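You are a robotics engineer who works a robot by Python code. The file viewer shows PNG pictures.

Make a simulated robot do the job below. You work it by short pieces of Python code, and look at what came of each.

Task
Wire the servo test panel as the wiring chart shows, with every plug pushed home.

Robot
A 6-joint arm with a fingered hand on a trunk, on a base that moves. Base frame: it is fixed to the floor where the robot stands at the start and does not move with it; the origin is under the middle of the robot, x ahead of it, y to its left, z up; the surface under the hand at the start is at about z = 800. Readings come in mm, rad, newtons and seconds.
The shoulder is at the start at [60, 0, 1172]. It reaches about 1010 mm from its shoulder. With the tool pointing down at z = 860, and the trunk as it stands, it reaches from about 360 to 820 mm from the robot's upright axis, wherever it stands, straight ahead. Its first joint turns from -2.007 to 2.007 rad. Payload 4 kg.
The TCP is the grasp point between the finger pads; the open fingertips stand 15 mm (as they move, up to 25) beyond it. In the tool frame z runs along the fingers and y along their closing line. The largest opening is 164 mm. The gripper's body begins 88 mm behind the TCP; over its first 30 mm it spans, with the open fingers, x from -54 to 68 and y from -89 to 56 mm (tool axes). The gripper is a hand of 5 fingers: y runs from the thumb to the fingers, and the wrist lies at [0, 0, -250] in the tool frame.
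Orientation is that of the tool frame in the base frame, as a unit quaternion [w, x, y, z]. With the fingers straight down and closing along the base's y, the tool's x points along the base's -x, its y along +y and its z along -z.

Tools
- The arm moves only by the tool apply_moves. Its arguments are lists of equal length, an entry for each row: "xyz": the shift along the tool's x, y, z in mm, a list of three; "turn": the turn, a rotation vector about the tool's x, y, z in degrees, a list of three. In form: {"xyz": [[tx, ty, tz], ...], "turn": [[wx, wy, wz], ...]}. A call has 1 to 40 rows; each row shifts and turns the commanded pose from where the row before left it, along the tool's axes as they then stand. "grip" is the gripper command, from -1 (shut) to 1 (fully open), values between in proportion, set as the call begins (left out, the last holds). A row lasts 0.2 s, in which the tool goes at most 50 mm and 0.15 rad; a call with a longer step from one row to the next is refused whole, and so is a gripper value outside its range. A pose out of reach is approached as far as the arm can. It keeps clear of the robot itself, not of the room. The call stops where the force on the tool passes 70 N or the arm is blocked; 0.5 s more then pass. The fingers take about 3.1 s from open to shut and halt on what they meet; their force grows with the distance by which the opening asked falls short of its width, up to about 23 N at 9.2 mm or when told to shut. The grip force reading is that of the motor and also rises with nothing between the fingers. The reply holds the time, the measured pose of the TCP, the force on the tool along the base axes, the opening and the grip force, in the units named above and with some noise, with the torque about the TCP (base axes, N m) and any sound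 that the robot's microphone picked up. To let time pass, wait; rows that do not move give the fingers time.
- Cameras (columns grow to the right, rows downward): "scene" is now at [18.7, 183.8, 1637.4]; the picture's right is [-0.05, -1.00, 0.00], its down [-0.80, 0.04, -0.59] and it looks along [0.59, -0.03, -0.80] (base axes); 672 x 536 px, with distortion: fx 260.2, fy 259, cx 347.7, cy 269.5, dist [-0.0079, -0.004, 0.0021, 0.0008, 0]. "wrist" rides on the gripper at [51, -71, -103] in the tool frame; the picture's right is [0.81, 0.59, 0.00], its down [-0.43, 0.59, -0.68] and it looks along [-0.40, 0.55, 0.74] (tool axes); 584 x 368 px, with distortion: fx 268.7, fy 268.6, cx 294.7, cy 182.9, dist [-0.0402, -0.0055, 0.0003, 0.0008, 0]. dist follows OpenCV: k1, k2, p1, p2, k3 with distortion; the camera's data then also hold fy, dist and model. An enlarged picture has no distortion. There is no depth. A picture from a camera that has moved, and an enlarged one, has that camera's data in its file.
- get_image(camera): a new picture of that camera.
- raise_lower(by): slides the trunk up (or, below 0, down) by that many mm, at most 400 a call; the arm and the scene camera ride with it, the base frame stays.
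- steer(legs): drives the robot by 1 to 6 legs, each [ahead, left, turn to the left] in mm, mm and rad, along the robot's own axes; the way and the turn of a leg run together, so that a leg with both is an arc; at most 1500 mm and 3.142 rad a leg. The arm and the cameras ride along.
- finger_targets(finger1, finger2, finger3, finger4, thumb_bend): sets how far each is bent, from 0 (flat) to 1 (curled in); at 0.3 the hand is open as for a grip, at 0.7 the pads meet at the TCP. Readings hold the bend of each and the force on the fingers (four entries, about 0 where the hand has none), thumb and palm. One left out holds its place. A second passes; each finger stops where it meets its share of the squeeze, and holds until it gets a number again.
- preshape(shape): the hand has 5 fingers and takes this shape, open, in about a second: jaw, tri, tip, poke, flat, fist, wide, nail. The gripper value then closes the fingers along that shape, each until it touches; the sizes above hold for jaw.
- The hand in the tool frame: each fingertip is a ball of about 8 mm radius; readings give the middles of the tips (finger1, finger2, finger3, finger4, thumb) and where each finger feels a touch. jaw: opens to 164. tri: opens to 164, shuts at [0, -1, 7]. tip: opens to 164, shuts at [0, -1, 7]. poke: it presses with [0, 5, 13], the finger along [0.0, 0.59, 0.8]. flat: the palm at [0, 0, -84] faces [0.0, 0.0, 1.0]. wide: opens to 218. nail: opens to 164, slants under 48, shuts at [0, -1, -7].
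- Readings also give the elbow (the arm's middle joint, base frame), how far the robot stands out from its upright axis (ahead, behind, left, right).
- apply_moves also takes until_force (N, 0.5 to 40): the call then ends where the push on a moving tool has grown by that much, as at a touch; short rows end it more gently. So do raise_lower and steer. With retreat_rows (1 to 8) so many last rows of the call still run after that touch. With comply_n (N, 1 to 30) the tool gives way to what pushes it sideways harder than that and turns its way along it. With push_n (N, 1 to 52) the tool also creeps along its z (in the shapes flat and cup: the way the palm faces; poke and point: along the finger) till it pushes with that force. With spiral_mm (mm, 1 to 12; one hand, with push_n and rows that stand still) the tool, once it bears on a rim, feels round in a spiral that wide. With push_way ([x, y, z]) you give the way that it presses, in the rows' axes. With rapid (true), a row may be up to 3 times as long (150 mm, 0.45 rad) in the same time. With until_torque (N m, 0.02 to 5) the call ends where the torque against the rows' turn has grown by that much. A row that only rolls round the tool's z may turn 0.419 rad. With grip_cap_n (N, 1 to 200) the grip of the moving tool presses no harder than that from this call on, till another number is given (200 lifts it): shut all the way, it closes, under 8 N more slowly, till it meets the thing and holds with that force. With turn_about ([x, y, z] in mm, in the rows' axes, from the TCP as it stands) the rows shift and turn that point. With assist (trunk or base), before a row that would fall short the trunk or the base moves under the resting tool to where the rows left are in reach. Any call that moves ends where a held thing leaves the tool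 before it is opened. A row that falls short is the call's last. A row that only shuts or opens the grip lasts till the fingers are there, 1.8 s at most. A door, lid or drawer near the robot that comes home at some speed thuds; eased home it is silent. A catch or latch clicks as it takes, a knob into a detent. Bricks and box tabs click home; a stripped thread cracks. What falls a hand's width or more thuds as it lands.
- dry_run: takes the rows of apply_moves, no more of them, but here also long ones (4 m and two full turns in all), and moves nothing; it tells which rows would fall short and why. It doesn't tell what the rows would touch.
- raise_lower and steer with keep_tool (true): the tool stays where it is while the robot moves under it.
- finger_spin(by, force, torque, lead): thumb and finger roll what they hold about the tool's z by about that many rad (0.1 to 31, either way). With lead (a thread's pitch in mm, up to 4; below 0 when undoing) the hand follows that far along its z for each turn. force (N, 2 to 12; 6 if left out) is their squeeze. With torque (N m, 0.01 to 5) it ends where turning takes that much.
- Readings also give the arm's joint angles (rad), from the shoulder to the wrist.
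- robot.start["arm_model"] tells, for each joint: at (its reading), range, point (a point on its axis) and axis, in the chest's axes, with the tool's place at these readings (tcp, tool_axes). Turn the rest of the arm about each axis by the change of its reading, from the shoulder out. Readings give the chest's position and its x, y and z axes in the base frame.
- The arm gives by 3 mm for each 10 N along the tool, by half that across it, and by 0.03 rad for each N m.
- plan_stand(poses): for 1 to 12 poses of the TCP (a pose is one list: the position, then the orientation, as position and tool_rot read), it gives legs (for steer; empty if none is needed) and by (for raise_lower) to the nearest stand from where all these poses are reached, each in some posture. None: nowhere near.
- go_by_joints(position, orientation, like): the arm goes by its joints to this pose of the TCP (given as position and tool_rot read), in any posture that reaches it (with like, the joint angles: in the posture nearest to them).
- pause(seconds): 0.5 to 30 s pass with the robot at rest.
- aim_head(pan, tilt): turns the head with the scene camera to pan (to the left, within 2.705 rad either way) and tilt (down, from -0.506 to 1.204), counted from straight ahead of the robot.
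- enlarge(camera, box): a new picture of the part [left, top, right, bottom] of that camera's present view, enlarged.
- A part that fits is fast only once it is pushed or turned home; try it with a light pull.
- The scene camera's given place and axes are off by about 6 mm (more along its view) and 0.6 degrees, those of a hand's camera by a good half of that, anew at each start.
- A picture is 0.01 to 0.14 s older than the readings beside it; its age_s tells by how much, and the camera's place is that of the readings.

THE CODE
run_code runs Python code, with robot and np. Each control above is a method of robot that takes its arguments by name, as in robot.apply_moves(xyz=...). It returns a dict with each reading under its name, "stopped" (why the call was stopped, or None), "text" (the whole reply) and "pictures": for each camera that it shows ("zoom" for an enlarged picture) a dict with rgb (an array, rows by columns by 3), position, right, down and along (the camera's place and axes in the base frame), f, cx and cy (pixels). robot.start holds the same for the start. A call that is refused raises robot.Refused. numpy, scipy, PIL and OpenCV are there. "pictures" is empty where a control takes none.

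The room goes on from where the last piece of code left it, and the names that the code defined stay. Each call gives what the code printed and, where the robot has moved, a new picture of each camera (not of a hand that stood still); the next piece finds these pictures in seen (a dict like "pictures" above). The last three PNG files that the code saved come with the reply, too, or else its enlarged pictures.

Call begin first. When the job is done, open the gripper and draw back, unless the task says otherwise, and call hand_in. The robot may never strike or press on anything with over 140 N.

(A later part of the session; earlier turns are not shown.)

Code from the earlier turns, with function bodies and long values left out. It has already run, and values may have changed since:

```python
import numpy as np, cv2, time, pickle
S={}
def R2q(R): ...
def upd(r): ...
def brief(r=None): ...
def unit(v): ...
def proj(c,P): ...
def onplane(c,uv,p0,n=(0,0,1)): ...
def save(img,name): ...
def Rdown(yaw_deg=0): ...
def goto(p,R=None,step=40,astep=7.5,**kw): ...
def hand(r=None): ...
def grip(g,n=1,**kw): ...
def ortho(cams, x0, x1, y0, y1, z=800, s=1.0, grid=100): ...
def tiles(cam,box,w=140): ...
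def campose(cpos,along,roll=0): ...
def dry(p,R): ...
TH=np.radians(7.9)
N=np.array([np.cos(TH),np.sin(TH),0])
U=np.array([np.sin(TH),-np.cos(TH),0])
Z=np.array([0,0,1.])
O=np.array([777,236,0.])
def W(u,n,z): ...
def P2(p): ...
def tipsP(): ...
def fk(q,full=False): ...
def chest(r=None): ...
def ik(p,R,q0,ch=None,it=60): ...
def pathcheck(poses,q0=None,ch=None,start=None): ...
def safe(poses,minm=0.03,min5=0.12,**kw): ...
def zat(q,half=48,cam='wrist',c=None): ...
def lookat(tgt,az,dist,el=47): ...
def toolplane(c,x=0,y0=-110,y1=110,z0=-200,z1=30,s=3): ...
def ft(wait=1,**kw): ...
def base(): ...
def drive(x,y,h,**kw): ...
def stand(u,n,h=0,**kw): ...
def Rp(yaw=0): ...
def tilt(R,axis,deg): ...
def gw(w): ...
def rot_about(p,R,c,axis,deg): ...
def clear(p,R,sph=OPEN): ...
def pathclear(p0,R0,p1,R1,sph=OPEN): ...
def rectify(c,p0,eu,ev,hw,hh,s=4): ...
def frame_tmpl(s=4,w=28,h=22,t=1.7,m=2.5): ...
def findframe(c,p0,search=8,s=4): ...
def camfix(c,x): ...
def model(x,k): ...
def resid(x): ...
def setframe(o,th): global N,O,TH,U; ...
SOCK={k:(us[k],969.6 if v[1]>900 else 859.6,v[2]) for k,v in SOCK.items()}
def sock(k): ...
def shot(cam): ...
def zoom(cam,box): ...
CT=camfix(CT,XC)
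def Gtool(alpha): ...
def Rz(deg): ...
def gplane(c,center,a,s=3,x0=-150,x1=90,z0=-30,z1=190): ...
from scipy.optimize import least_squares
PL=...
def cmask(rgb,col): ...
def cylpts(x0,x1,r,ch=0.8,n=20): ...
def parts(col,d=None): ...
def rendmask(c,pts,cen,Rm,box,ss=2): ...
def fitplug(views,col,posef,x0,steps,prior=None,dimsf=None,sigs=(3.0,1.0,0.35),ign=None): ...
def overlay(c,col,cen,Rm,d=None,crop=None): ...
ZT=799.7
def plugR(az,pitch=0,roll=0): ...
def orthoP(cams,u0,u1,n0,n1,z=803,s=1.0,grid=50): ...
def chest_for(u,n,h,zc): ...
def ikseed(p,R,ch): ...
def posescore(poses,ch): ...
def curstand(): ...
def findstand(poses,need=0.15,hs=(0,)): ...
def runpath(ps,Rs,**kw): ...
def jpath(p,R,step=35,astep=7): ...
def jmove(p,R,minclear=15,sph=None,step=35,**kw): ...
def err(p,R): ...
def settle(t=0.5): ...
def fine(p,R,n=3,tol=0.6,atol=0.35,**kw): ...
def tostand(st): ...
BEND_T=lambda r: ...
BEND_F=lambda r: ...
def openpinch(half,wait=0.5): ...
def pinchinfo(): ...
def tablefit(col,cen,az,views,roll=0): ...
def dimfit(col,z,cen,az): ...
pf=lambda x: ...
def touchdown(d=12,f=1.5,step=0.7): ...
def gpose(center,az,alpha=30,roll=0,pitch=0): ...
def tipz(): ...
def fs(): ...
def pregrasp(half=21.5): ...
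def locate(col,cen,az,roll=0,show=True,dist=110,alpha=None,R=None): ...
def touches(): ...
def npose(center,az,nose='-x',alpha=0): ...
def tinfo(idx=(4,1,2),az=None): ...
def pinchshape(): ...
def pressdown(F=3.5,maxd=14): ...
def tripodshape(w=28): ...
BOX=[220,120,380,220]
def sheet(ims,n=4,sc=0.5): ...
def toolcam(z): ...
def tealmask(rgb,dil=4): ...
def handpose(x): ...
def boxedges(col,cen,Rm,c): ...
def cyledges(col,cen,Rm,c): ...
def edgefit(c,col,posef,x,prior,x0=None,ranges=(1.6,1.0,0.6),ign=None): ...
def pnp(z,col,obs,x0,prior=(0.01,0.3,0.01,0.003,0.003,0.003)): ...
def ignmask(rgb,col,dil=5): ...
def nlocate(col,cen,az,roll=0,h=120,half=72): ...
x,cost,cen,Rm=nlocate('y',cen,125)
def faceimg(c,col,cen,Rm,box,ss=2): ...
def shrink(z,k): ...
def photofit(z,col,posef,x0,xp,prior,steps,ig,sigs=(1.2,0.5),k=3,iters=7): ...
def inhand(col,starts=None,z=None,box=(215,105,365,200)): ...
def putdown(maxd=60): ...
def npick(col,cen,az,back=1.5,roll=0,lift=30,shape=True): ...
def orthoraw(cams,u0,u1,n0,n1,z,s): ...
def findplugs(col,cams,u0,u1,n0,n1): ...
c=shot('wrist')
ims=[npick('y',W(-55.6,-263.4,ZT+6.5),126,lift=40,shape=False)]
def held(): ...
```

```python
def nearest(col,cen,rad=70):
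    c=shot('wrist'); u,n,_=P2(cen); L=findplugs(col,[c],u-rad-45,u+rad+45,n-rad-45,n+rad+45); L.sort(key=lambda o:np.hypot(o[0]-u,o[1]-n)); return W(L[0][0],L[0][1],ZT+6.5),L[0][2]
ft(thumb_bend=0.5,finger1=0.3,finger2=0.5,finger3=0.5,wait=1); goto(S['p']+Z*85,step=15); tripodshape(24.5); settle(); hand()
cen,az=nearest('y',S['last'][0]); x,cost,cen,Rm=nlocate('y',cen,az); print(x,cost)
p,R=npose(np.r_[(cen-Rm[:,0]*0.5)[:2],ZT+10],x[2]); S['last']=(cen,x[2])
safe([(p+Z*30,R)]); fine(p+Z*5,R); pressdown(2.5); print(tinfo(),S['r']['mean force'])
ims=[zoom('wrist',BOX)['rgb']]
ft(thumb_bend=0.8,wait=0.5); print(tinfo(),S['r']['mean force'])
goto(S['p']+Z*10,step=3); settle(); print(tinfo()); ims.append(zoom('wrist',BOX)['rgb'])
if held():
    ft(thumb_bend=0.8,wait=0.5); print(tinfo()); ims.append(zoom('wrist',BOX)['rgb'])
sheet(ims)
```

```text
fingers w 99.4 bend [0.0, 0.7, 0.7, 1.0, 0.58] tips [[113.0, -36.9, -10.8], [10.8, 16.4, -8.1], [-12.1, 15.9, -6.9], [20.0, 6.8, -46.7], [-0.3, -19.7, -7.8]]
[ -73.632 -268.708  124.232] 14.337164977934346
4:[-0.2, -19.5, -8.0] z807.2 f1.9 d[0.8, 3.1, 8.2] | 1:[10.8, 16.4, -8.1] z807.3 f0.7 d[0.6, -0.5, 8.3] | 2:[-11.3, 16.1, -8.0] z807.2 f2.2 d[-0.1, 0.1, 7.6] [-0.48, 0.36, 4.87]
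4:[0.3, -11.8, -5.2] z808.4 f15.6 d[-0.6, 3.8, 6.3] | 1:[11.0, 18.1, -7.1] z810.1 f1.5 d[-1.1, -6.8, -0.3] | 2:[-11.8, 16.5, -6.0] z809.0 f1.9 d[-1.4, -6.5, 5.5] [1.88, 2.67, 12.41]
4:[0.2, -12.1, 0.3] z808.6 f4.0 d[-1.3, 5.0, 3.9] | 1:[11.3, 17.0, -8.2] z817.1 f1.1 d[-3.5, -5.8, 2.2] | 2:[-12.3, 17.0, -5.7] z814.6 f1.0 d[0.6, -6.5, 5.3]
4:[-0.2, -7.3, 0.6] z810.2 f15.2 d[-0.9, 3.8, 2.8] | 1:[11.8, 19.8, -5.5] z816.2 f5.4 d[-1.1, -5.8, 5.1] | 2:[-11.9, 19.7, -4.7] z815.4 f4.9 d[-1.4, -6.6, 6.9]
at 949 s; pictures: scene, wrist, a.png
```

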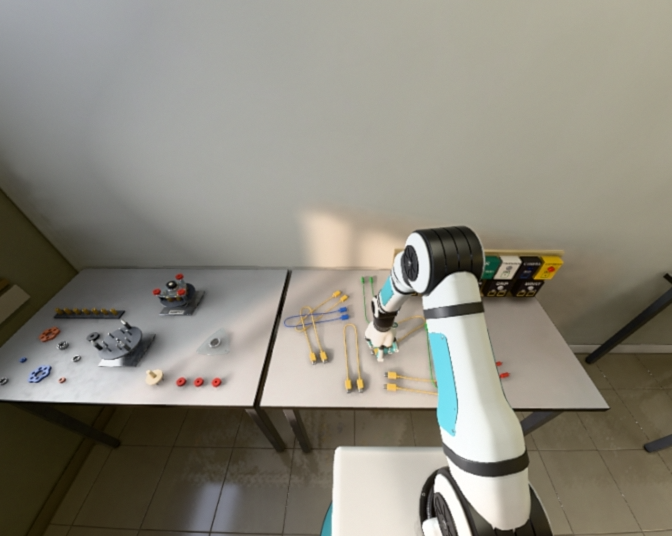

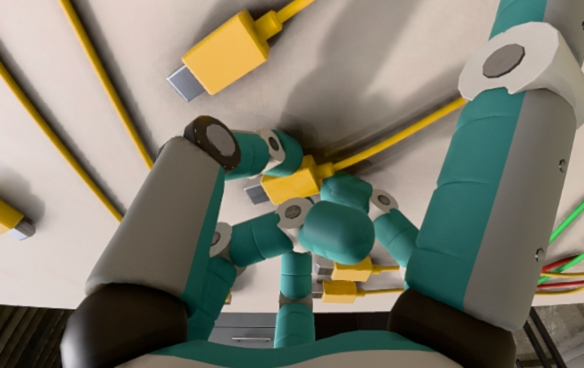

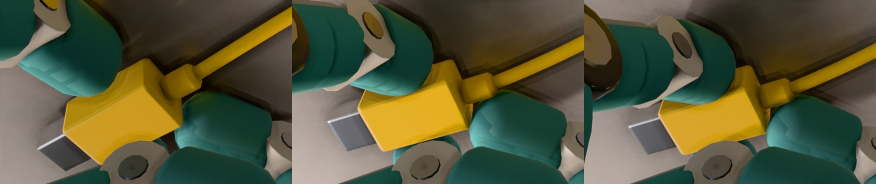

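```python
goto(S['p']+Z*25,step=5); settle(); print(tinfo())
xh,cost=inhand('y'); print(xh,cost); ims=[S['ov']]
for k in range(3):
    if not held(): break
    ft(finger3=0.65,wait=0.5); print(tinfo()); xh,cost=inhand('y',[xh,xh+[0,0,2,0,12,0]]); print(xh,cost); ims.append(S['ov'])
sheet(ims,2,0.7)
```

```text
4:[0.5, -7.9, 1.8] z830.8 f8.3 d[-1.7, 4.5, -0.8] | 1:[12.4, 18.2, -6.7] z839.3 f4.5 d[-0.9, -4.7, 5.3] | 2:[-11.0, 18.7, -5.2] z837.8 f4.4 d[-2.0, -5.7, 7.5]
[-6.831  7.071  5.106 -9.1    7.929  9.816] 17.38373630160803
4:[0.7, -9.9, 2.3] z830.3 f8.5 d[-1.6, 6.8, -0.2] | 1:[12.0, 17.9, -6.7] z839.3 f3.4 d[0.3, -6.2, 5.8] | 2:[-12.0, 16.7, 1.9] z830.7 f5.2 d[0.5, -4.4, 0.1]
[-5.883  6.213  9.333 -9.195 21.661  2.319] 22.27983669805996
4:[0.7, -9.9, 2.3] z830.3 f8.5 d[-1.2, 6.2, 0.1] | 1:[12.0, 17.9, -6.7] z839.3 f3.4 d[0.1, -6.3, 7.3] | 2:[-12.0, 16.7, 1.9] z830.7 f5.3 d[1.3, -4.8, -0.5]
[-6.127  6.505  9.723 -9.074 21.544  2.411] 22.05393277146907
4:[0.7, -9.9, 2.3] z830.3 f8.5 d[-1.9, 6.8, -1.4] | 1:[12.0, 17.9, -6.7] z839.3 f3.4 d[-0.4, -6.5, 6.3] | 2:[-12.0, 16.7, 1.9] z830.7 f5.3 d[1.0, -4.9, -0.1]
[-5.814  6.162  9.203 -9.078 21.653  2.222] 21.853538041633733
at 955 s; pictures: scene, wrist, a.png
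```

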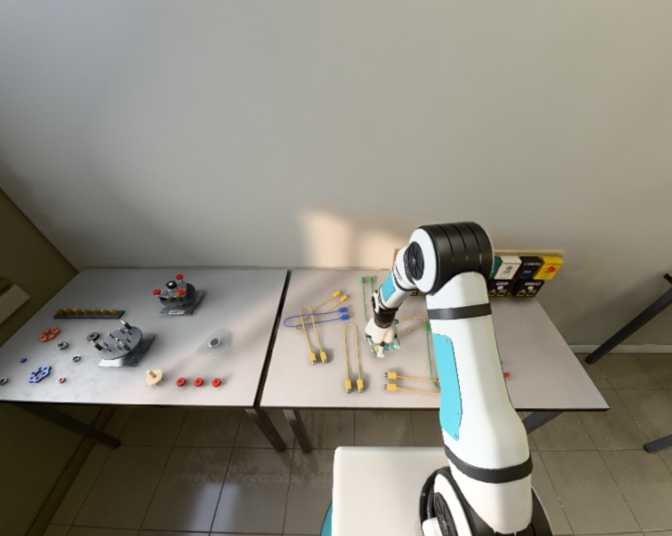

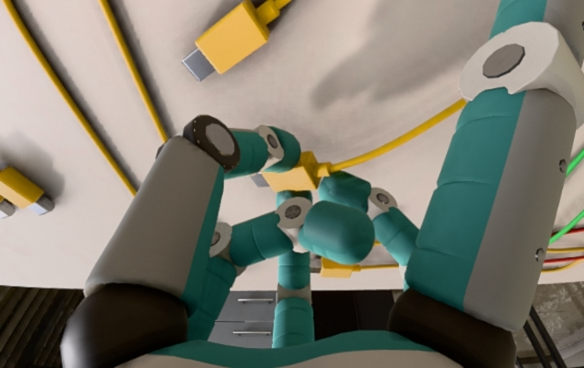

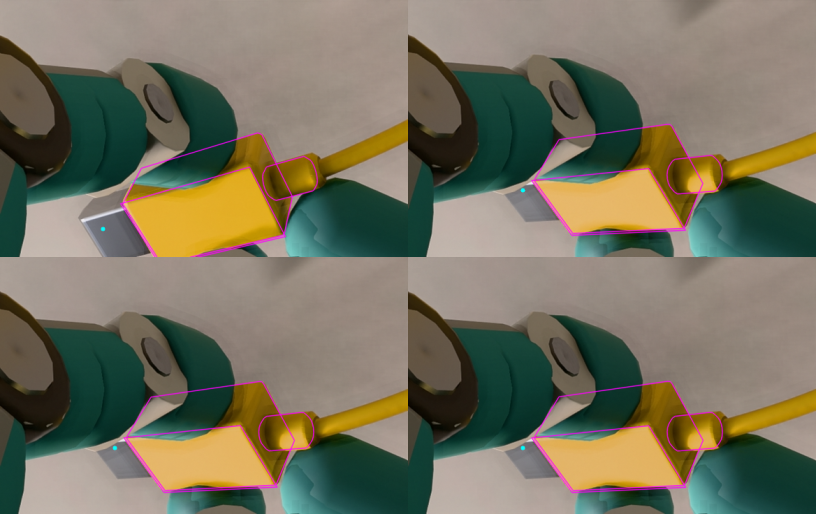

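```python
def localize(cams=None,search=11,verbose=True,apply=True):
    cams=cams or [shot('wrist')]; obs=[]
    for c in cams:
        for k in SOCK:
            p0=sock(k); d=p0-c['position']
            if d@c['along']<0.55*np.linalg.norm(d) or d@N<0.3*np.linalg.norm(d): continue
            uv=proj(c,p0); h,w=c['rgb'].shape[:2]
            if not(15<uv[0]<w-15 and 12<uv[1]<h-12): continue
            b=findframe(c,p0,search)
            if b and b[0]>0.8: obs.append((c,k,proj(c,p0+U*b[1]+Z*b[2]),b,np.linalg.norm(d)/c['f']))
    if not obs: print('no frames'); return None
    um=np.mean([SOCK[o[1]][0] for o in obs])
    f=lambda x:np.r_[np.concatenate([(proj(c,W(SOCK[k][0]+x[0],-35+x[1]+x[3]*(SOCK[k][0]-um),SOCK[k][1]+x[2]))-uv)*sc/0.3 for c,k,uv,b,sc in obs]),x[0]/15,x[1]/10,x[2]/0.7,x[3]/0.008]
    s=least_squares(f,np.zeros(4),loss='soft_l1',x_scale=[1,1,1,0.005]); x=s.x
    sd=np.sqrt(np.diag(np.linalg.inv(s.jac.T@s.jac)))
    if verbose: print('loc',[o[1] for o in obs],'du,dn,dz,dth',x,'sd',sd[:3].round(2),'res',np.abs(s.fun[:-4]).max().round(1))
    if apply:
        mid=W(um+x[0],-35+x[1],0); th=TH+x[3]; setframe(O,th); setframe(mid-um*U+35*N,th); S['dz']=x[2]
    return x
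def touchpts(n=5):
    acc={1:[],2:[],4:[]}
    for i in range(n):
        t=settle(0.5).get('touch') or [None]*5
        for k in acc:
            if t[k] is not None: acc[k].append(t[k])
    return {k:np.mean(v,0) for k,v in acc.items() if v}
def fixdepth(xh,tp):
    cen,Rm=handpose(xh); l=Rm[:,1]; d=unit(cen-CT['position']); 
    want=(tp[4]@l+tp[2]@l)/2; t=(want-cen@l)/(d@l); x=xh.copy(); x[:3]=cen+d*t; return x,t
def toolfor(xh,cen,Rw):
    c,Rm=handpose(xh); R=Rw@Rm.T; return cen-R@c,R
def plugworld(xh):
    c,Rm=handpose(xh); return S['p']+S['R']@c,S['R']@Rm
def inspose(k,xh,gap,du=0,dz=0,pitch=0):
    """gap: nose tip to face distance"""
    col=SOCK[k][2]; Rw=plugR(0,pitch); tip=sock(k)-N*gap+U*du+Z*dz
    return toolfor(xh,tip-Rw[:,0]*(PL[col]['L']/2+PL[col]['tip']),Rw)
tp=touchpts(); xh,t=fixdepth(xh,tp); print(xh,t,{k:(v-xh[:3])@handpose(xh)[1] for k,v in tp.items()})
p,R=inspose('BASE_OUT',xh,10); print(findstand([(p,R),(p-N*100+Z*100,R)],need=0.25))
```

```text
[-4.936  5.015  7.52  -9.078 21.653  2.222] -2.2181740921621613 {1: array([-18.846,   3.215,   0.248]), 2: array([2.304, 8.322, 6.536]), 4: array([-4.452, -8.322,  4.304])}
((np.float64(7.07972104021975), np.float64(-805.2983936856951), 0, 1000), np.float64(0.37323499109493496), [array([ 0.13 ,  0.545,  0.   ,  1.595,  0.019,  0.623, -1.881]), array([ 0.157,  0.173,  0.   ,  1.857,  0.031,  0.734, -1.913])])
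at 957 s; pictures: scene, wrist
```

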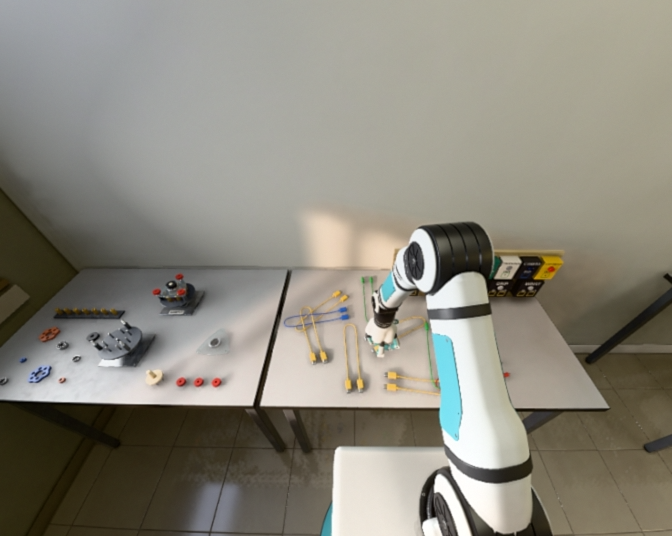

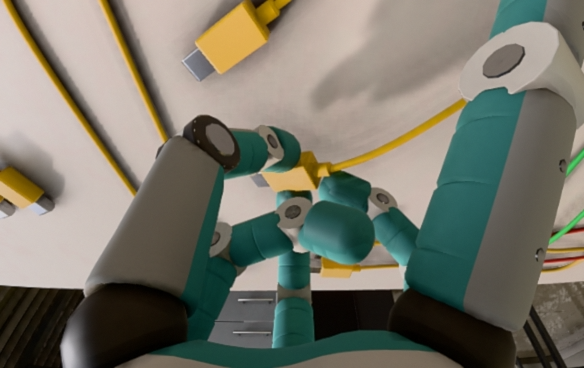

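```python
goto(S['p']+Z*70,step=10); r=upd(robot.raise_lower(by=-190,keep_tool=True)); print(r['stopped'],tinfo())
p,R=inspose('BASE_OUT',xh,110,du=-40,dz=50); jmove(p,R,step=20); settle(1); print(tinfo(),S['r']['joint angles'])
upd(robot.aim_head(pan=0.0,tilt=0.8))
localize(apply=False)
z=zoom('scene',[290,170,490,330])
```

```text
None 4:[0.7, -9.9, 2.3] z902.4 f8.3 d[-1.6, 6.1, 0.7] | 1:[12.0, 17.9, -6.7] z911.4 f3.5 d[-0.4, -7.1, 6.5] | 2:[-13.6, 16.3, 1.8] z902.9 f5.1 d[3.3, -4.2, 0.9]
4:[0.7, -9.9, 2.3] z912.3 f8.4 d[-1.9, 6.2, -0.5] | 1:[12.0, 17.9, -6.7] z913.7 f3.5 d[-0.4, -6.7, 6.9] | 2:[-13.6, 16.3, 1.8] z915.2 f4.9 d[1.9, -4.3, 0.2] [0.072, 0.232, 0.0, 1.951, -0.028, 0.574, -1.785]
loc ['AUX', 'BASE_OUT'] du,dn,dz,dth [-0.714  1.406 -0.375 -0.001] sd [0.35 1.26 0.41] res 1.2
at 972 s; pictures: scene, wrist, 1067_zoom.png
```

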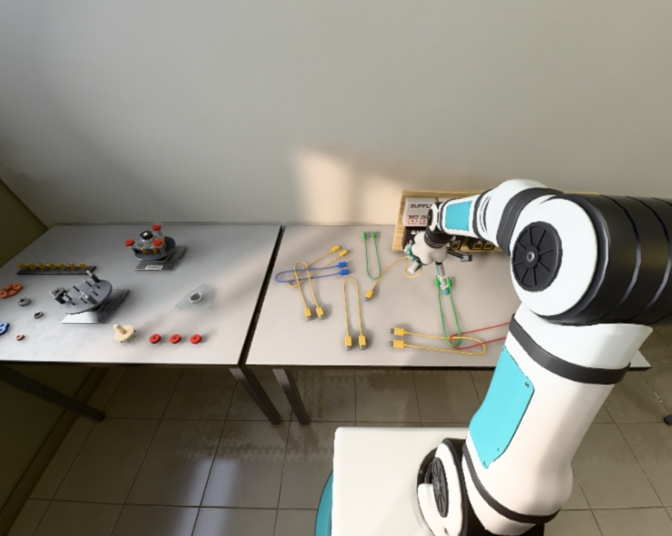

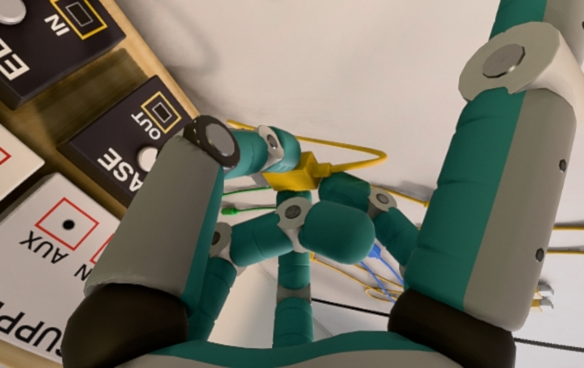

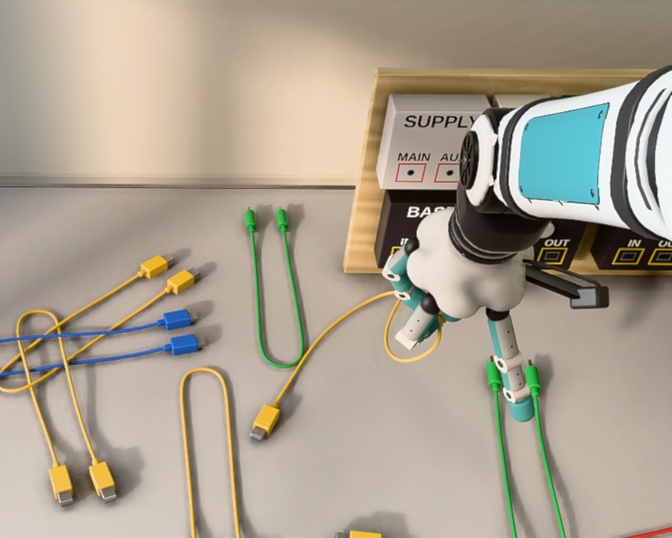

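```python
c1=shot('wrist'); p,R=inspose('BASE_OUT',xh,70,du=-45,dz=25); safe([(p,R)],step=15); settle(1); c2=shot('wrist')
localize([c1,c2])
xh2,cost=inhand('y',[xh]); tp=touchpts(); xh2,t=fixdepth(xh2,tp); print(xh,xh2,t,cost); ims=[S['ov']]; xh=xh2
p,R=inspose('BASE_OUT',xh,40); safe([(p,R)],step=15)
p,R=inspose('BASE_OUT',xh,12); safe([(p,R)],step=5,until_force=3); print(fine(p,R)); brief()
ims.append(zoom('wrist',[130,60,370,210])['rgb']); sheet(ims,2,0.9)
cs=shot('scene'); print(proj(cs,sock('BASE_OUT')))
```

```text
loc ['AUX', 'BASE_OUT', 'AUX', 'BASE_OUT'] du,dn,dz,dth [-0.57   1.82  -0.543 -0.001] sd [0.2  0.72 0.25] res 2.2
[-4.936  5.015  7.52  -9.078 21.653  2.222] [-3.734  4.634  5.565 -0.152 31.353  1.86 ] 4.988115765798345 37.64573665351365
(np.float64(0.8812010757558343), np.float64(0.2129751684473654))
t 983.7 p [717.1, 135.9, 862.6] q [0.272, -0.072, 0.96, 0.004] F [-0.8, -0.1, -1.0] T [-0.05, 0.0, 0.0] w 102.8 gf 8.3 ff [0.2, 3.6, 5.0, 0.1, 8.3, 0.0] stop None
[418.88  244.562]
at 984 s; pictures: scene, wrist, a.png
```

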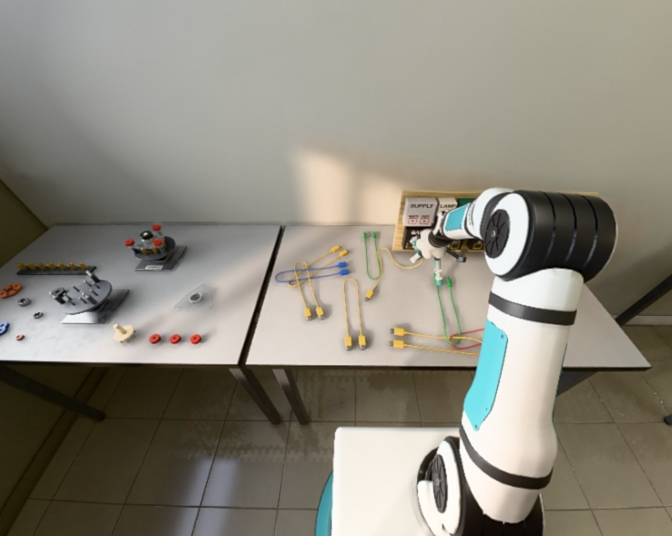

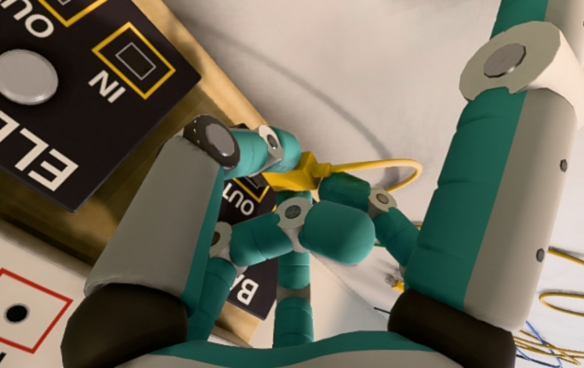

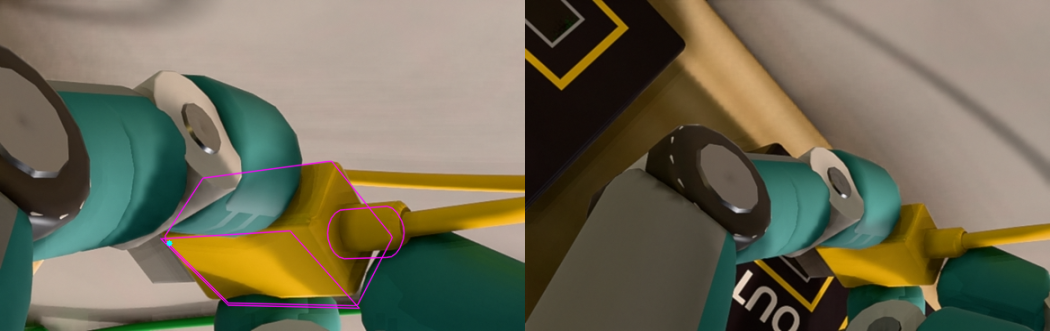

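```python
z=S['zin']; xold=np.array([-4.936,5.015,7.52,-9.078,21.653,2.222])
h=np.array([13.6,8.0,6.1])
x,e=pnp(z,'y',[(h*[1,-1,1],(184,263)),(h*[1,1,1],(237,329)),(h*[-1,-1,1],(344,253)),(h*[-1,-1,-1],(368,181)),(h*[-1,1,1],(397,326)),([25.7,5,3],(169,313))],xold); print(x,e)
ig=ignmask(z['rgb'],'y')
x2,info=edgefit(z,'y',handpose,xold,[.05,.3,.05,.02,.02,.02],ign=ig); print(x2,{k:v for k,v in info.items() if k!='pts'})
im=overlay(z,'y',*handpose(x2))
for q in info['pts']: cv2.circle(im,(int(q[0]),int(q[1])),1,(255,255,255),-1)
save(np.hstack([overlay(z,'y',*handpose(xold)),im]),'a.png')
```

```text
[ -6.721   6.8    10.752 -10.891  20.371  -4.324] 4.446400163585622
[ -7.057   7.674  11.544 -13.181  16.564  -4.92 ] {'n': 65, 'rms': 0.05, 'sd': array([0.54, 0.69, 1.02, 1.72, 1.08, 2.28])}
at 984 s; pictures: a.png
```

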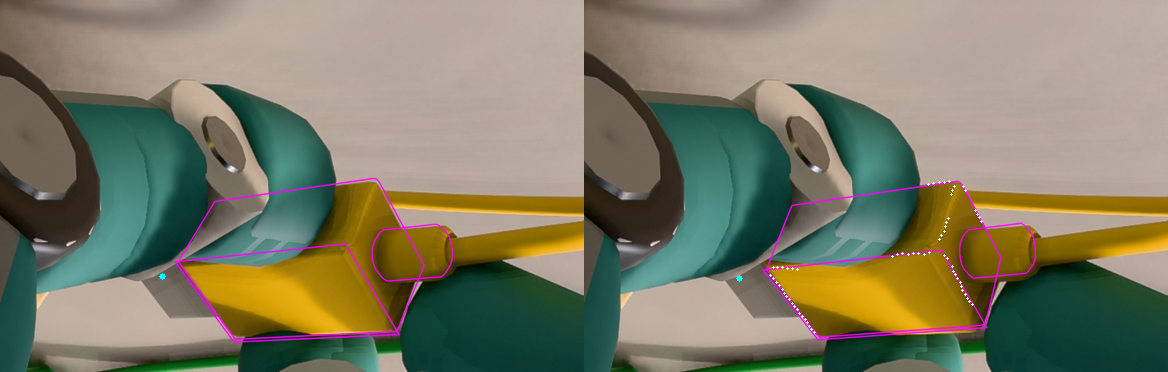

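```python
xh=np.array([-5.7,5.7,8.8,-10.5,20.3,-2.0])
def nose(xh,col):
    c,Rw=plugworld(xh); return P2(c+Rw[:,0]*(PL[col]['L']/2+PL[col]['tip']))
def rel(k,xh):
    t=nose(xh,SOCK[k][2]); return np.array([t[0]-SOCK[k][0],t[2]-SOCK[k][1],t[1]+35]).round(2)   # du,dz,depth
def fP(): return (np.array(S['r'].get('mean force',S['r']['ft_force']))@np.c_[U,Z,N]).round(1)
K='BASE_OUT'
p,R=inspose(K,xh,20); safe([(p,R)],step=5); p,R=inspose(K,xh,6); safe([(p,R)],step=3,until_force=3); print(fine(p,R),rel(K,xh))
ims=[zoom('wrist',[200,130,320,206])['rgb']]
r=goto(S['p']+N*14,step=1,until_force=2); settle(); print(r['stopped'],rel(K,xh),fP(),tinfo())
ims.append(zoom('wrist',[200,130,320,206])['rgb']); sheet(ims,2,0.9)
```

```text
(np.float64(1.1687946522983537), np.float64(0.32047293682058897)) [-0.39 -0.35 -4.94]
stopped in row 9: the force on the tool changed by as much as was asked; the commanded pose now lies on the row's line, as far along as the tool got [-0.13 -1.02  0.46] [-1.3  0.3 -1.5] 4:[0.7, -9.9, 2.3] z863.0 f7.7 d[-1.7, 6.8, -0.5] | 1:[12.3, 18.3, -7.4] z867.3 f4.4 d[-3.2, -5.0, 8.2] | 2:[-12.9, 18.2, 2.0] z867.2 f5.8 d[1.0, -5.8, 1.2]
at 993 s; pictures: scene, wrist, a.png
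```

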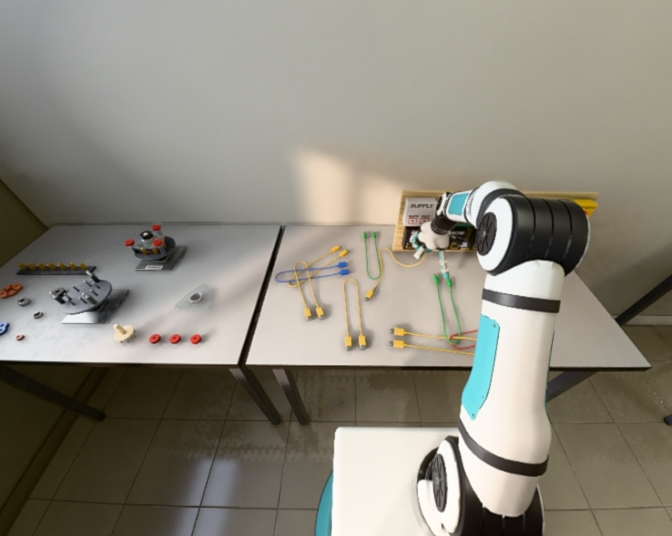

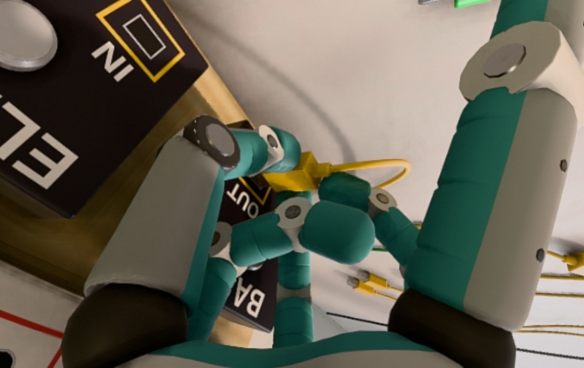

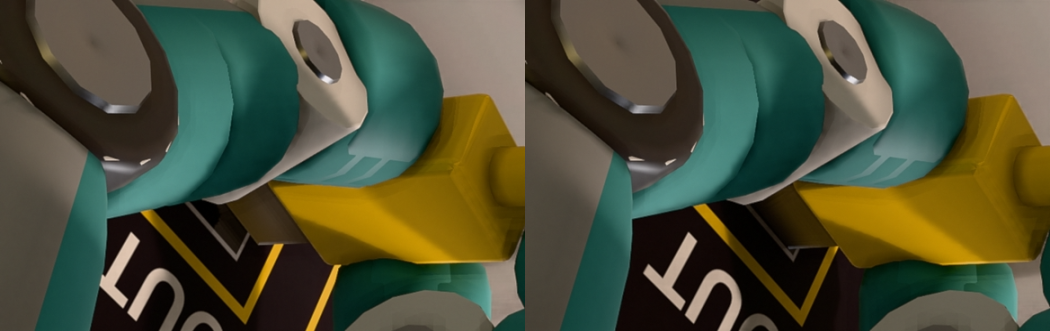

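```python
ims=[]
for i in range(16):
    f=fP(); lat=np.clip(f[:2]*0.25,-0.6,0.6)*(np.abs(f[:2])>0.8)
    goto(S['p']+N*1.2+U*lat[0]+Z*lat[1]); settle(0.6); f=fP()
    print(rel(K,xh),f,S['r']['finger forces'],S['r'].get('sound'))
    if i%3==2: ims.append(zoom('wrist',[200,130,340,218])['rgb'])
    if f[2]<-9: break
ims.append(zoom('wrist',[200,130,340,218])['rgb']); sheet(ims[-4:],4,0.5); print(tinfo())
```

```text
[-1.46  0.08  2.09] [-1.2  0.4 -1.8] [0.0, 4.5, 5.2, 0.0, 8.4, 0.0] None
[-1.86 -1.32  3.56] [-0.3  0.2 -3.9] [0.1, 4.7, 5.1, 0.0, 9.0, 0.1] None
[-0.04 -1.33  3.41] [-0.8  0.7 -4.2] [0.0, 5.1, 5.5, 0.0, 8.5, 0.0] None
[ 0.11 -1.53  3.79] [-1.6  0.9 -5. ] [0.0, 5.1, 5.6, 0.1, 8.2, 0.0] None
[-2.16 -1.73  7.04] [ 0.1  0.4 -3.8] [0.0, 4.6, 5.3, 0.0, 8.9, 0.0] None
[-1.39 -1.53  8.24] [ 0.3  1.1 -6.1] [0.0, 5.0, 5.3, 0.5, 9.3, 0.0] None
[-2.47 -1.02  7.88] [ 0.1  0.8 -8.3] [0.1, 3.6, 5.8, 4.2, 9.4, 0.0] None
[-2.18 -1.24  7.95] [ -0.3   0.5 -10.1] [0.1, 3.9, 7.8, 5.3, 10.5, 0.1] None
4:[0.5, -8.7, 1.0] z863.9 f10.5 d[-1.3, 5.6, 1.5] | 1:[13.1, 17.8, -6.3] z865.7 f3.9 d[-3.4, -4.3, 6.6] | 2:[-11.4, 16.7, 8.2] z860.7 f7.8 d[1.5, -4.8, -0.6]
at 1002 s; pictures: scene, wrist, a.png
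```

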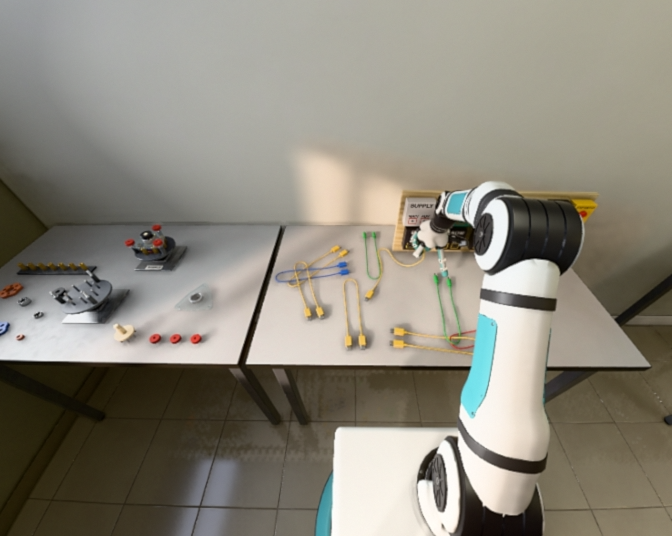

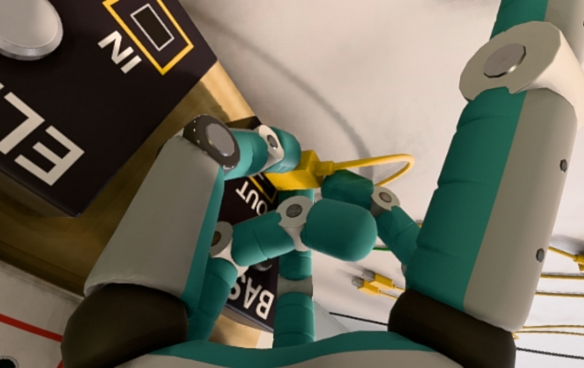

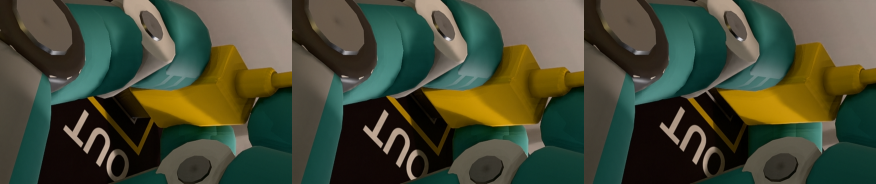

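```python
goto(S['p']-N*1.5); settle(); print(fP())
ft(finger1=0.55,wait=0); ft(finger1=0.55,wait=0.5); print(tinfo((4,1,2,0)))
piv=S['p']+S['R']@np.array([-3,5,4.])
p,R=rot_about(S['p'],S['R'],piv,U,10); r=goto(p,R,astep=1.5,until_force=10); settle(); print(fP(),tinfo(),S['r']['finger forces'])
ims=[zoom('wrist',[200,130,340,218])['rgb']]
n0=P2(piv)[1]
for i in range(14):
    f=fP(); lat=np.clip(f[:2]*0.25,-0.6,0.6)*(np.abs(f[:2])>1)
    r=goto(S['p']+N*1.2+U*lat[0]+Z*lat[1]); snd=[l for l in r['text'].split('\n') if 'sound' in l or 'hear' in l]; settle(0.6); f=fP()
    print(round(P2(S['p']+S['R']@np.array([-3,5,4.]))[1]-n0,1),f,S['r']['finger forces'],snd,[k for k in r if k not in robot.start])
    if i%3==2: ims.append(zoom('wrist',[200,130,340,218])['rgb'])
    if f[2]<-14: break
ims.append(zoom('wrist',[200,130,340,218])['rgb']); sheet(ims[-4:],4,0.5); print(tinfo())
```

```text
[-1.1 -0.1 -7.7]
4:[0.1, -7.7, 2.5] z863.2 f9.7 d[-0.9, 3.9, -0.3] | 1:[13.3, 17.7, -7.5] z867.4 f4.8 d[-3.2, -4.5, 7.3] | 2:[-10.2, 17.9, 6.6] z862.3 f6.4 d[-0.5, -6.0, 0.0] | 0:[48.7, -16.1, 12.8] z837.0 f0.0 dNone
[-1.4 -1.2 -5.1] 4:[-0.1, -9.3, 2.3] z863.5 f10.2 d[-0.9, 5.7, -0.2] | 1:[12.6, 18.0, -9.0] z865.4 f5.9 d[-4.4, -4.2, 8.1] | 2:[-11.1, 16.5, 7.5] z863.0 f7.8 d[0.2, -4.0, 0.2] [0.0, 5.9, 7.8, 0.1, 10.2, 0.0]
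-0.7 [-0.3 -1.  -5.1] [0.0, 5.5, 7.2, 0.0, 10.7, 0.1] [] ['touch', "joints allow a turn about the tool's z of"]
-0.9 [ 0.8 -1.  -8.6] [0.0, 6.7, 6.0, 0.0, 10.7, 0.0] [] ['touch', "joints allow a turn about the tool's z of"]
0.6 [ -0.1  -0.3 -10.3] [0.0, 7.9, 6.1, 0.0, 11.1, 0.0] [] ['touch', "joints allow a turn about the tool's z of"]
0.6 [  0.3  -0.6 -10.6] [0.1, 7.8, 5.9, 0.1, 11.3, 0.1] [] ['touch', "joints allow a turn about the tool's z of"]
3.6 [-0.5 -1.2 -7.5] [0.0, 6.6, 6.5, 0.0, 10.0, 0.0] ['heard: snap'] ['touch', "joints allow a turn about the tool's z of", 'heard']
4.2 [ 0.   0.1 -9.6] [0.0, 6.1, 9.5, 0.0, 12.0, 0.1] [] ['touch', "joints allow a turn about the tool's z of"]
5.1 [ -1.1   0.1 -10.8] [0.0, 7.0, 9.8, 0.0, 11.8, 0.1] [] ['touch', "joints allow a turn about the tool's z of"]
5.4 [ -0.7   0.6 -12.2] [0.1, 7.0, 10.0, 0.1, 11.5, 0.0] [] ['touch', "joints allow a turn about the tool's z of"]
5.6 [  0.5   0.3 -14.9] [0.0, 7.5, 10.4, 0.1, 12.6, 0.1] [] ['touch', "joints allow a turn about the tool's z of"]
4:[-0.1, -9.3, 2.3] z861.7 f12.6 d[-0.3, 5.1, 0.5] | 1:[13.0, 17.7, -8.4] z863.0 f7.5 d[-4.7, -2.7, 7.8] | 2:[-10.4, 17.6, 7.5] z860.7 f10.4 d[-2.4, -3.2, 1.2]
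at 1018 s; pictures: scene, wrist, a.png
```

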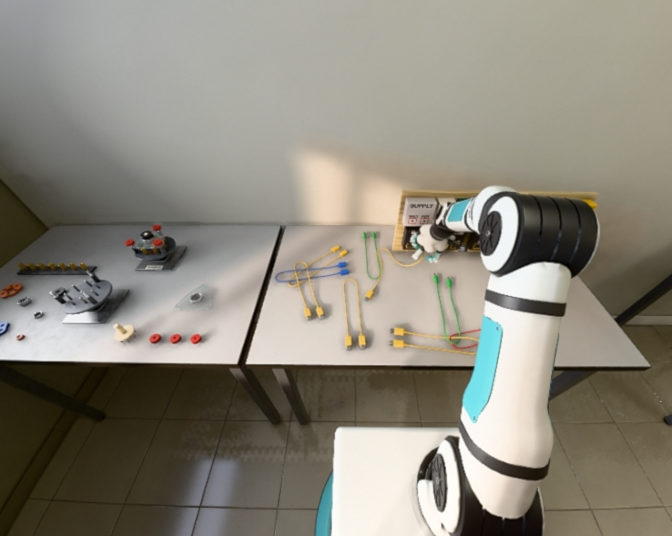

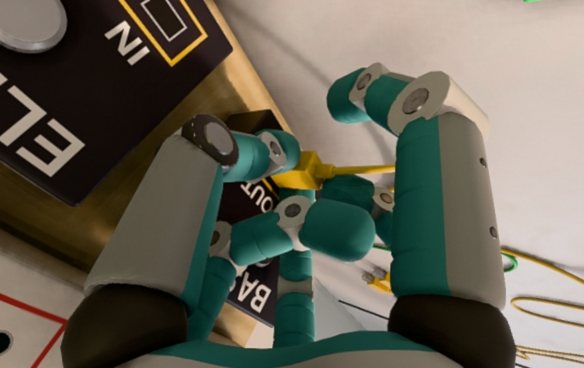

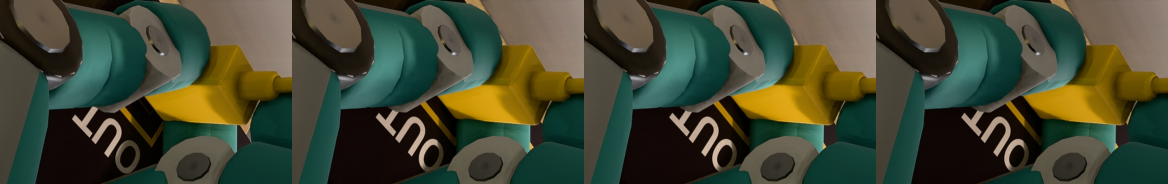

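```python
for i in range(8):
    f=fP()
    if f[2]>-2.5: break
    goto(S['p']-N*1.2); settle(0.6)
print(fP())
ft(thumb_bend=0.6,finger2=0.6,finger3=0.61,wait=0.5); print(tinfo(),fP())
if max(S['r']['finger forces'])>1: ft(thumb_bend=0.6,finger2=0.6,finger3=0.61,wait=0.5); print(tinfo(),fP())
r=goto(S['p']-S['R'][:,2]*40,step=3,until_force=4); print(r['stopped'])
goto(S['p']-S['R'][:,2]*60-N*20,step=15); settle()
def seatfit(k,z):
    col=SOCK[k][2]; pf=lambda x:(sock(k)-N*(14+x[0])+U*x[1]+Z*x[2],plugR(0))
    return pf
c=shot('wrist'); localize([c],apply=False); z=zat(sock(K)-N*14,48,c=c)
save(np.hstack([z['rgb'],overlay(z,'y',sock(K)-N*14,plugR(0))]),'a.png')
```

```text
[-1.1 -1.7 -1.4]
4:[0.1, -25.2, 6.4] z861.4 f0.0 dNone | 1:[18.7, 25.3, 1.1] z853.7 f0.1 dNone | 2:[-13.4, 17.4, 7.5] z864.7 f4.3 d[-7.6, 2.4, 4.5] [-0.7  0.8 -4.2]
4:[-0.6, -27.5, 6.7] z861.2 f0.0 dNone | 1:[17.4, 23.4, 6.5] z849.3 f0.0 dNone | 2:[-14.8, 20.1, 4.8] z867.0 f4.1 d[-7.1, 1.9, 5.3] [ 0.4 -1.  -3.5]
None
loc ['BASE_IN'] du,dn,dz,dth [-0.418 -1.733 -0.009  0.   ] sd [0.69 0.89 0.7 ] res 0.0
at 1032 s; pictures: scene, wrist, a.png
```

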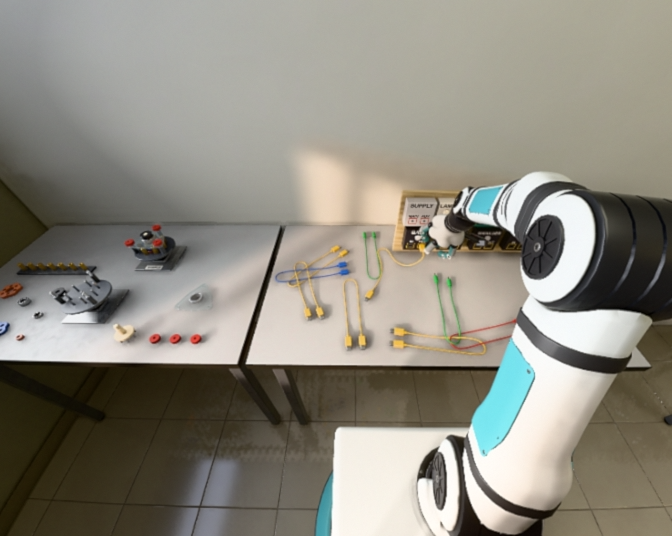

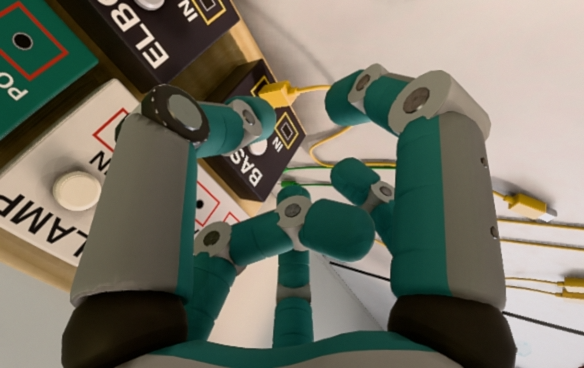

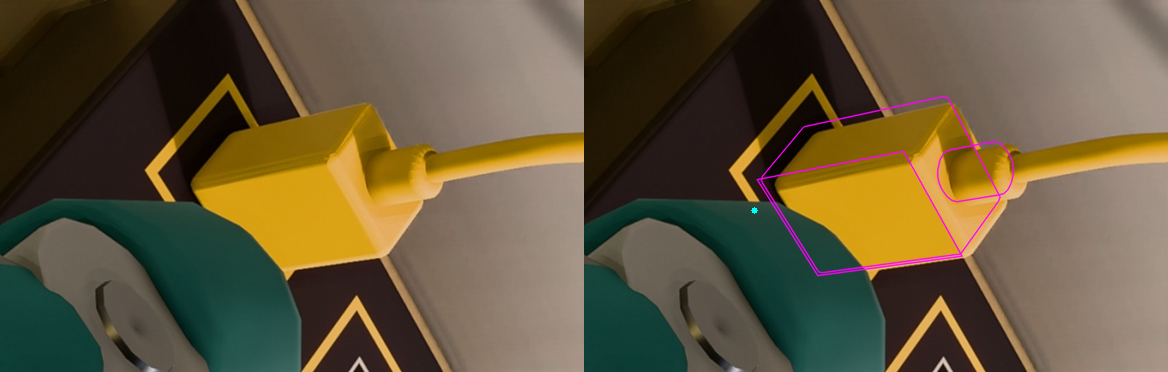

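```python
DONE={'BASE_OUT'}
goto(S['p']+Z*100-N*40,step=20)
upd(robot.preshape(shape='nail')); settle(1.5); grip(gw(60),10)
upd(robot.raise_lower(by=400)); 
upd(robot.raise_lower(by=float(1450-S['r']['chest position'][2])))
p,R=npose(W(300,-330,1250),-90+0); print(ikseed(p,R,chest()))
stand(330,-800)
p,R=campose(W(150,-330,1330),-N*0.75+U*0.3-Z*0.65,0); print(ikseed(p,R,chest()),R[:,2]); jmove(p,R); settle()
```

```text
[ 0.61   0.46   0.     1.891 -0.     0.789 -0.605]
[-0.409  0.2    0.     2.304  0.009  0.787  2.543] [-0.129 -0.074 -0.989]
at 1057 s; pictures: scene, wrist
```

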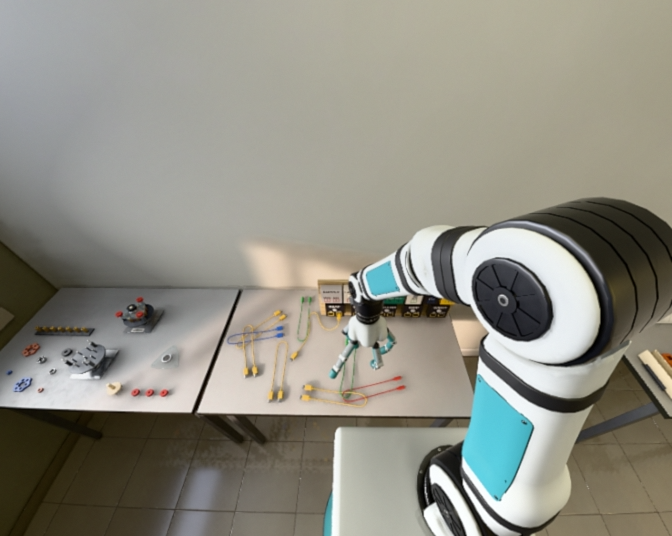

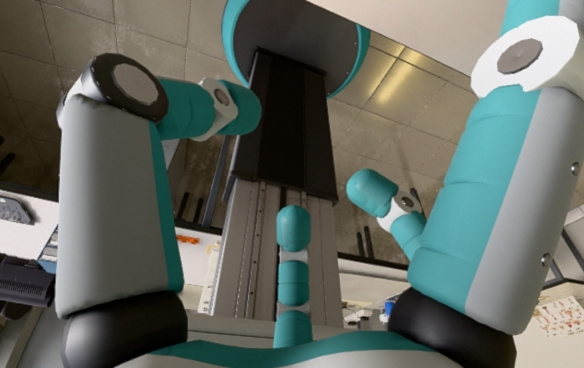

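```python
c=shot('wrist'); print([P2(onplane(c,(290,66),z))[1]-curstand()[1] for z in (200,300,400)])
p,R=npose(W(390,-250,1230),-90); jmove(p,R)
stand(330,-565); print(curstand())
G=[]
for u,az in [(330,-90),(430,90)]:
    p,R=npose(W(u,70,1130),az if az<0 else -90)
    print(ikseed(p,R,chest()))
    jmove(p,R); settle(1); G.append(shot('wrist')); G.append(zat(W(385,100,806),56))
sheet([G[0]['rgb'],G[1]['rgb'],G[3]['rgb']],3,0.66)
```

```text
[np.float64(-88.97916192553544), np.float64(-39.56936156195604), np.float64(9.840438801623122)]
STEER STOP stopped in leg 1: the robot was blocked (the scanner: something stands in the base's way); the commanded pose is now the measured one
(np.float64(329.3394647671179), np.float64(-625.4749118259857), np.float64(0.007039675503400844), 1452.0)
[-0.001  0.967  0.     1.354 -0.001  0.82   0.004]
[ 0.156  0.977  0.     1.33  -0.     0.833 -0.154]
at 1072 s; pictures: scene, wrist, a.png
```

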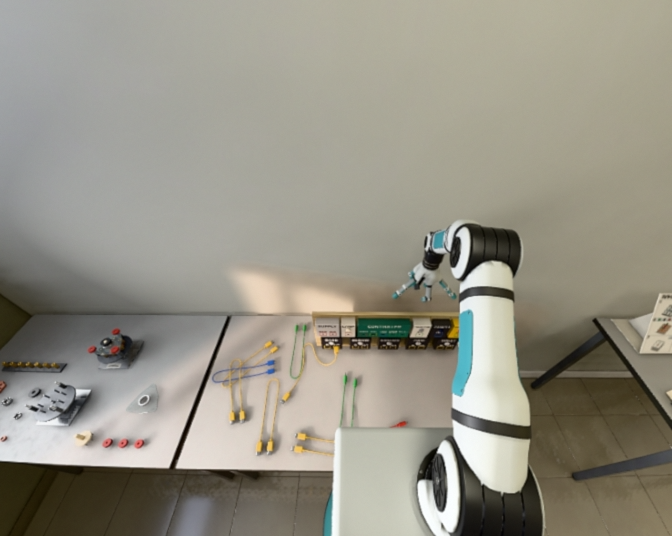

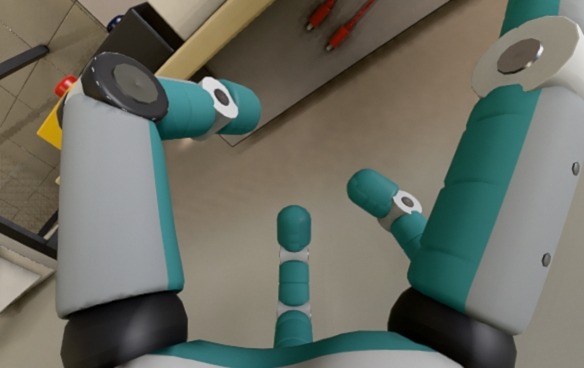

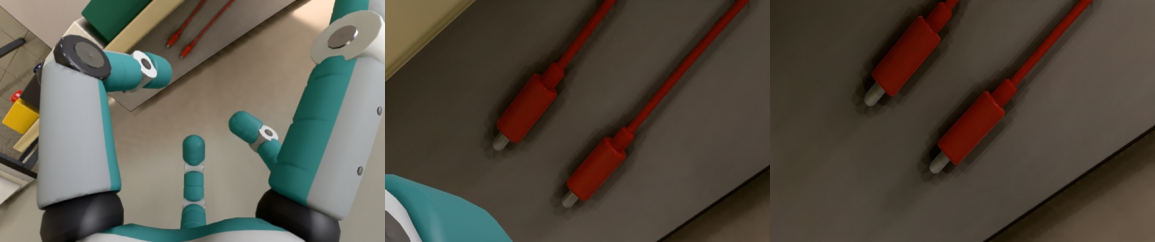

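```python
for z in (G[1],G[3]):
    print(findplugs('r',[z],300,480,30,180))
zc=G[0]
print('board top edges',P2(onplane(zc,[(135,50),(208,0),(165,72),(250,0)],1060)))
print('table edge',P2(onplane(zc,[(198,166),(400,10)],ZT)))
p,R=npose(W(330,70,1180),-90); jmove(p,R); grip(1,12); settle(1)
r=goto(S['p']+N*70,step=2,until_force=2.0); settle(); print(r['stopped'],fP(),S['r']['finger forces'],P2(S['p']))
t=S['r'].get('touch'); print([None if q is None else P2(S['p']+S['R']@np.array(q)) for q in (t or [])], tipsP())
goto(S['p']-N*60,step=10)
```

```text
[(390.2, 119.9, -78.0, 22.0), (398.9, 81.1, -78.0, 22.0)]
[(390.8, 120.9, -78.0, 22.0), (399.1, 81.9, -81.0, 11.9)]
board top edges [[ 380.782  -16.95  1060.   ]
 [ 328.284   -7.887 1060.   ]
 [ 377.461    1.743 1060.   ]
 [ 311.03     5.167 1060.   ]]
table edge [[646.081 162.719 799.7  ]
 [206.864 141.262 799.7  ]]
stopped in row 20: the force on the tool changed by as much as was asked; the commanded pose now lies on the row's line, as far along as the tool got [-0.3 -0.1 -1.3] [0.0, 1.0, 0.7, 0.0, 0.0, 0.1] [ 328.317  107.936 1175.2  ]
[None, array([ 275.158,  188.631, 1171.526]), array([ 381.36 ,  189.253, 1171.187]), None, None] [[ 215.739   70.812 1185.481]
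 [ 274.849  180.235 1168.614]
 [ 382.449  179.854 1168.376]
 [ 441.037   70.232 1186.221]
 [ 327.678   18.547 1167.582]]
at 1086 s; pictures: scene, wrist
```

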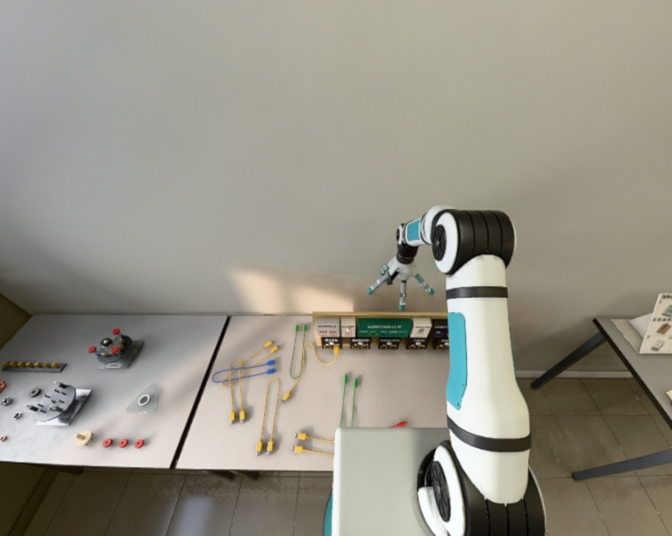

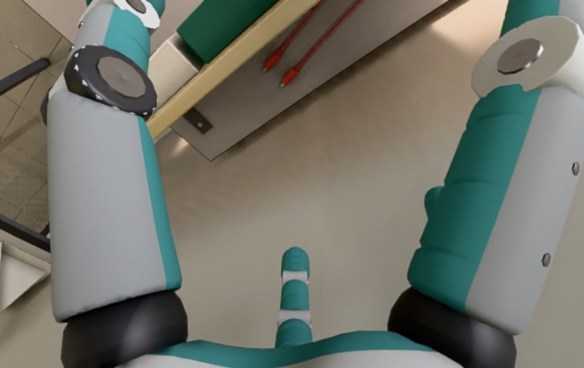

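```python
z=zoom('wrist',[140,0,340,126])
p,R=npose(W(330,-190,1260),-90); jmove(p,R); grip(gw(32),12)
stand(330,-850); stand(960,-850)
upd(robot.aim_head(pan=0.0,tilt=1.0)); c=shot('scene')
save(orthoP([c],300,1700,-1000,250,0,0.5,100),'a.png')
```

```text
at 1099 s; pictures: scene, wrist, a.png
```

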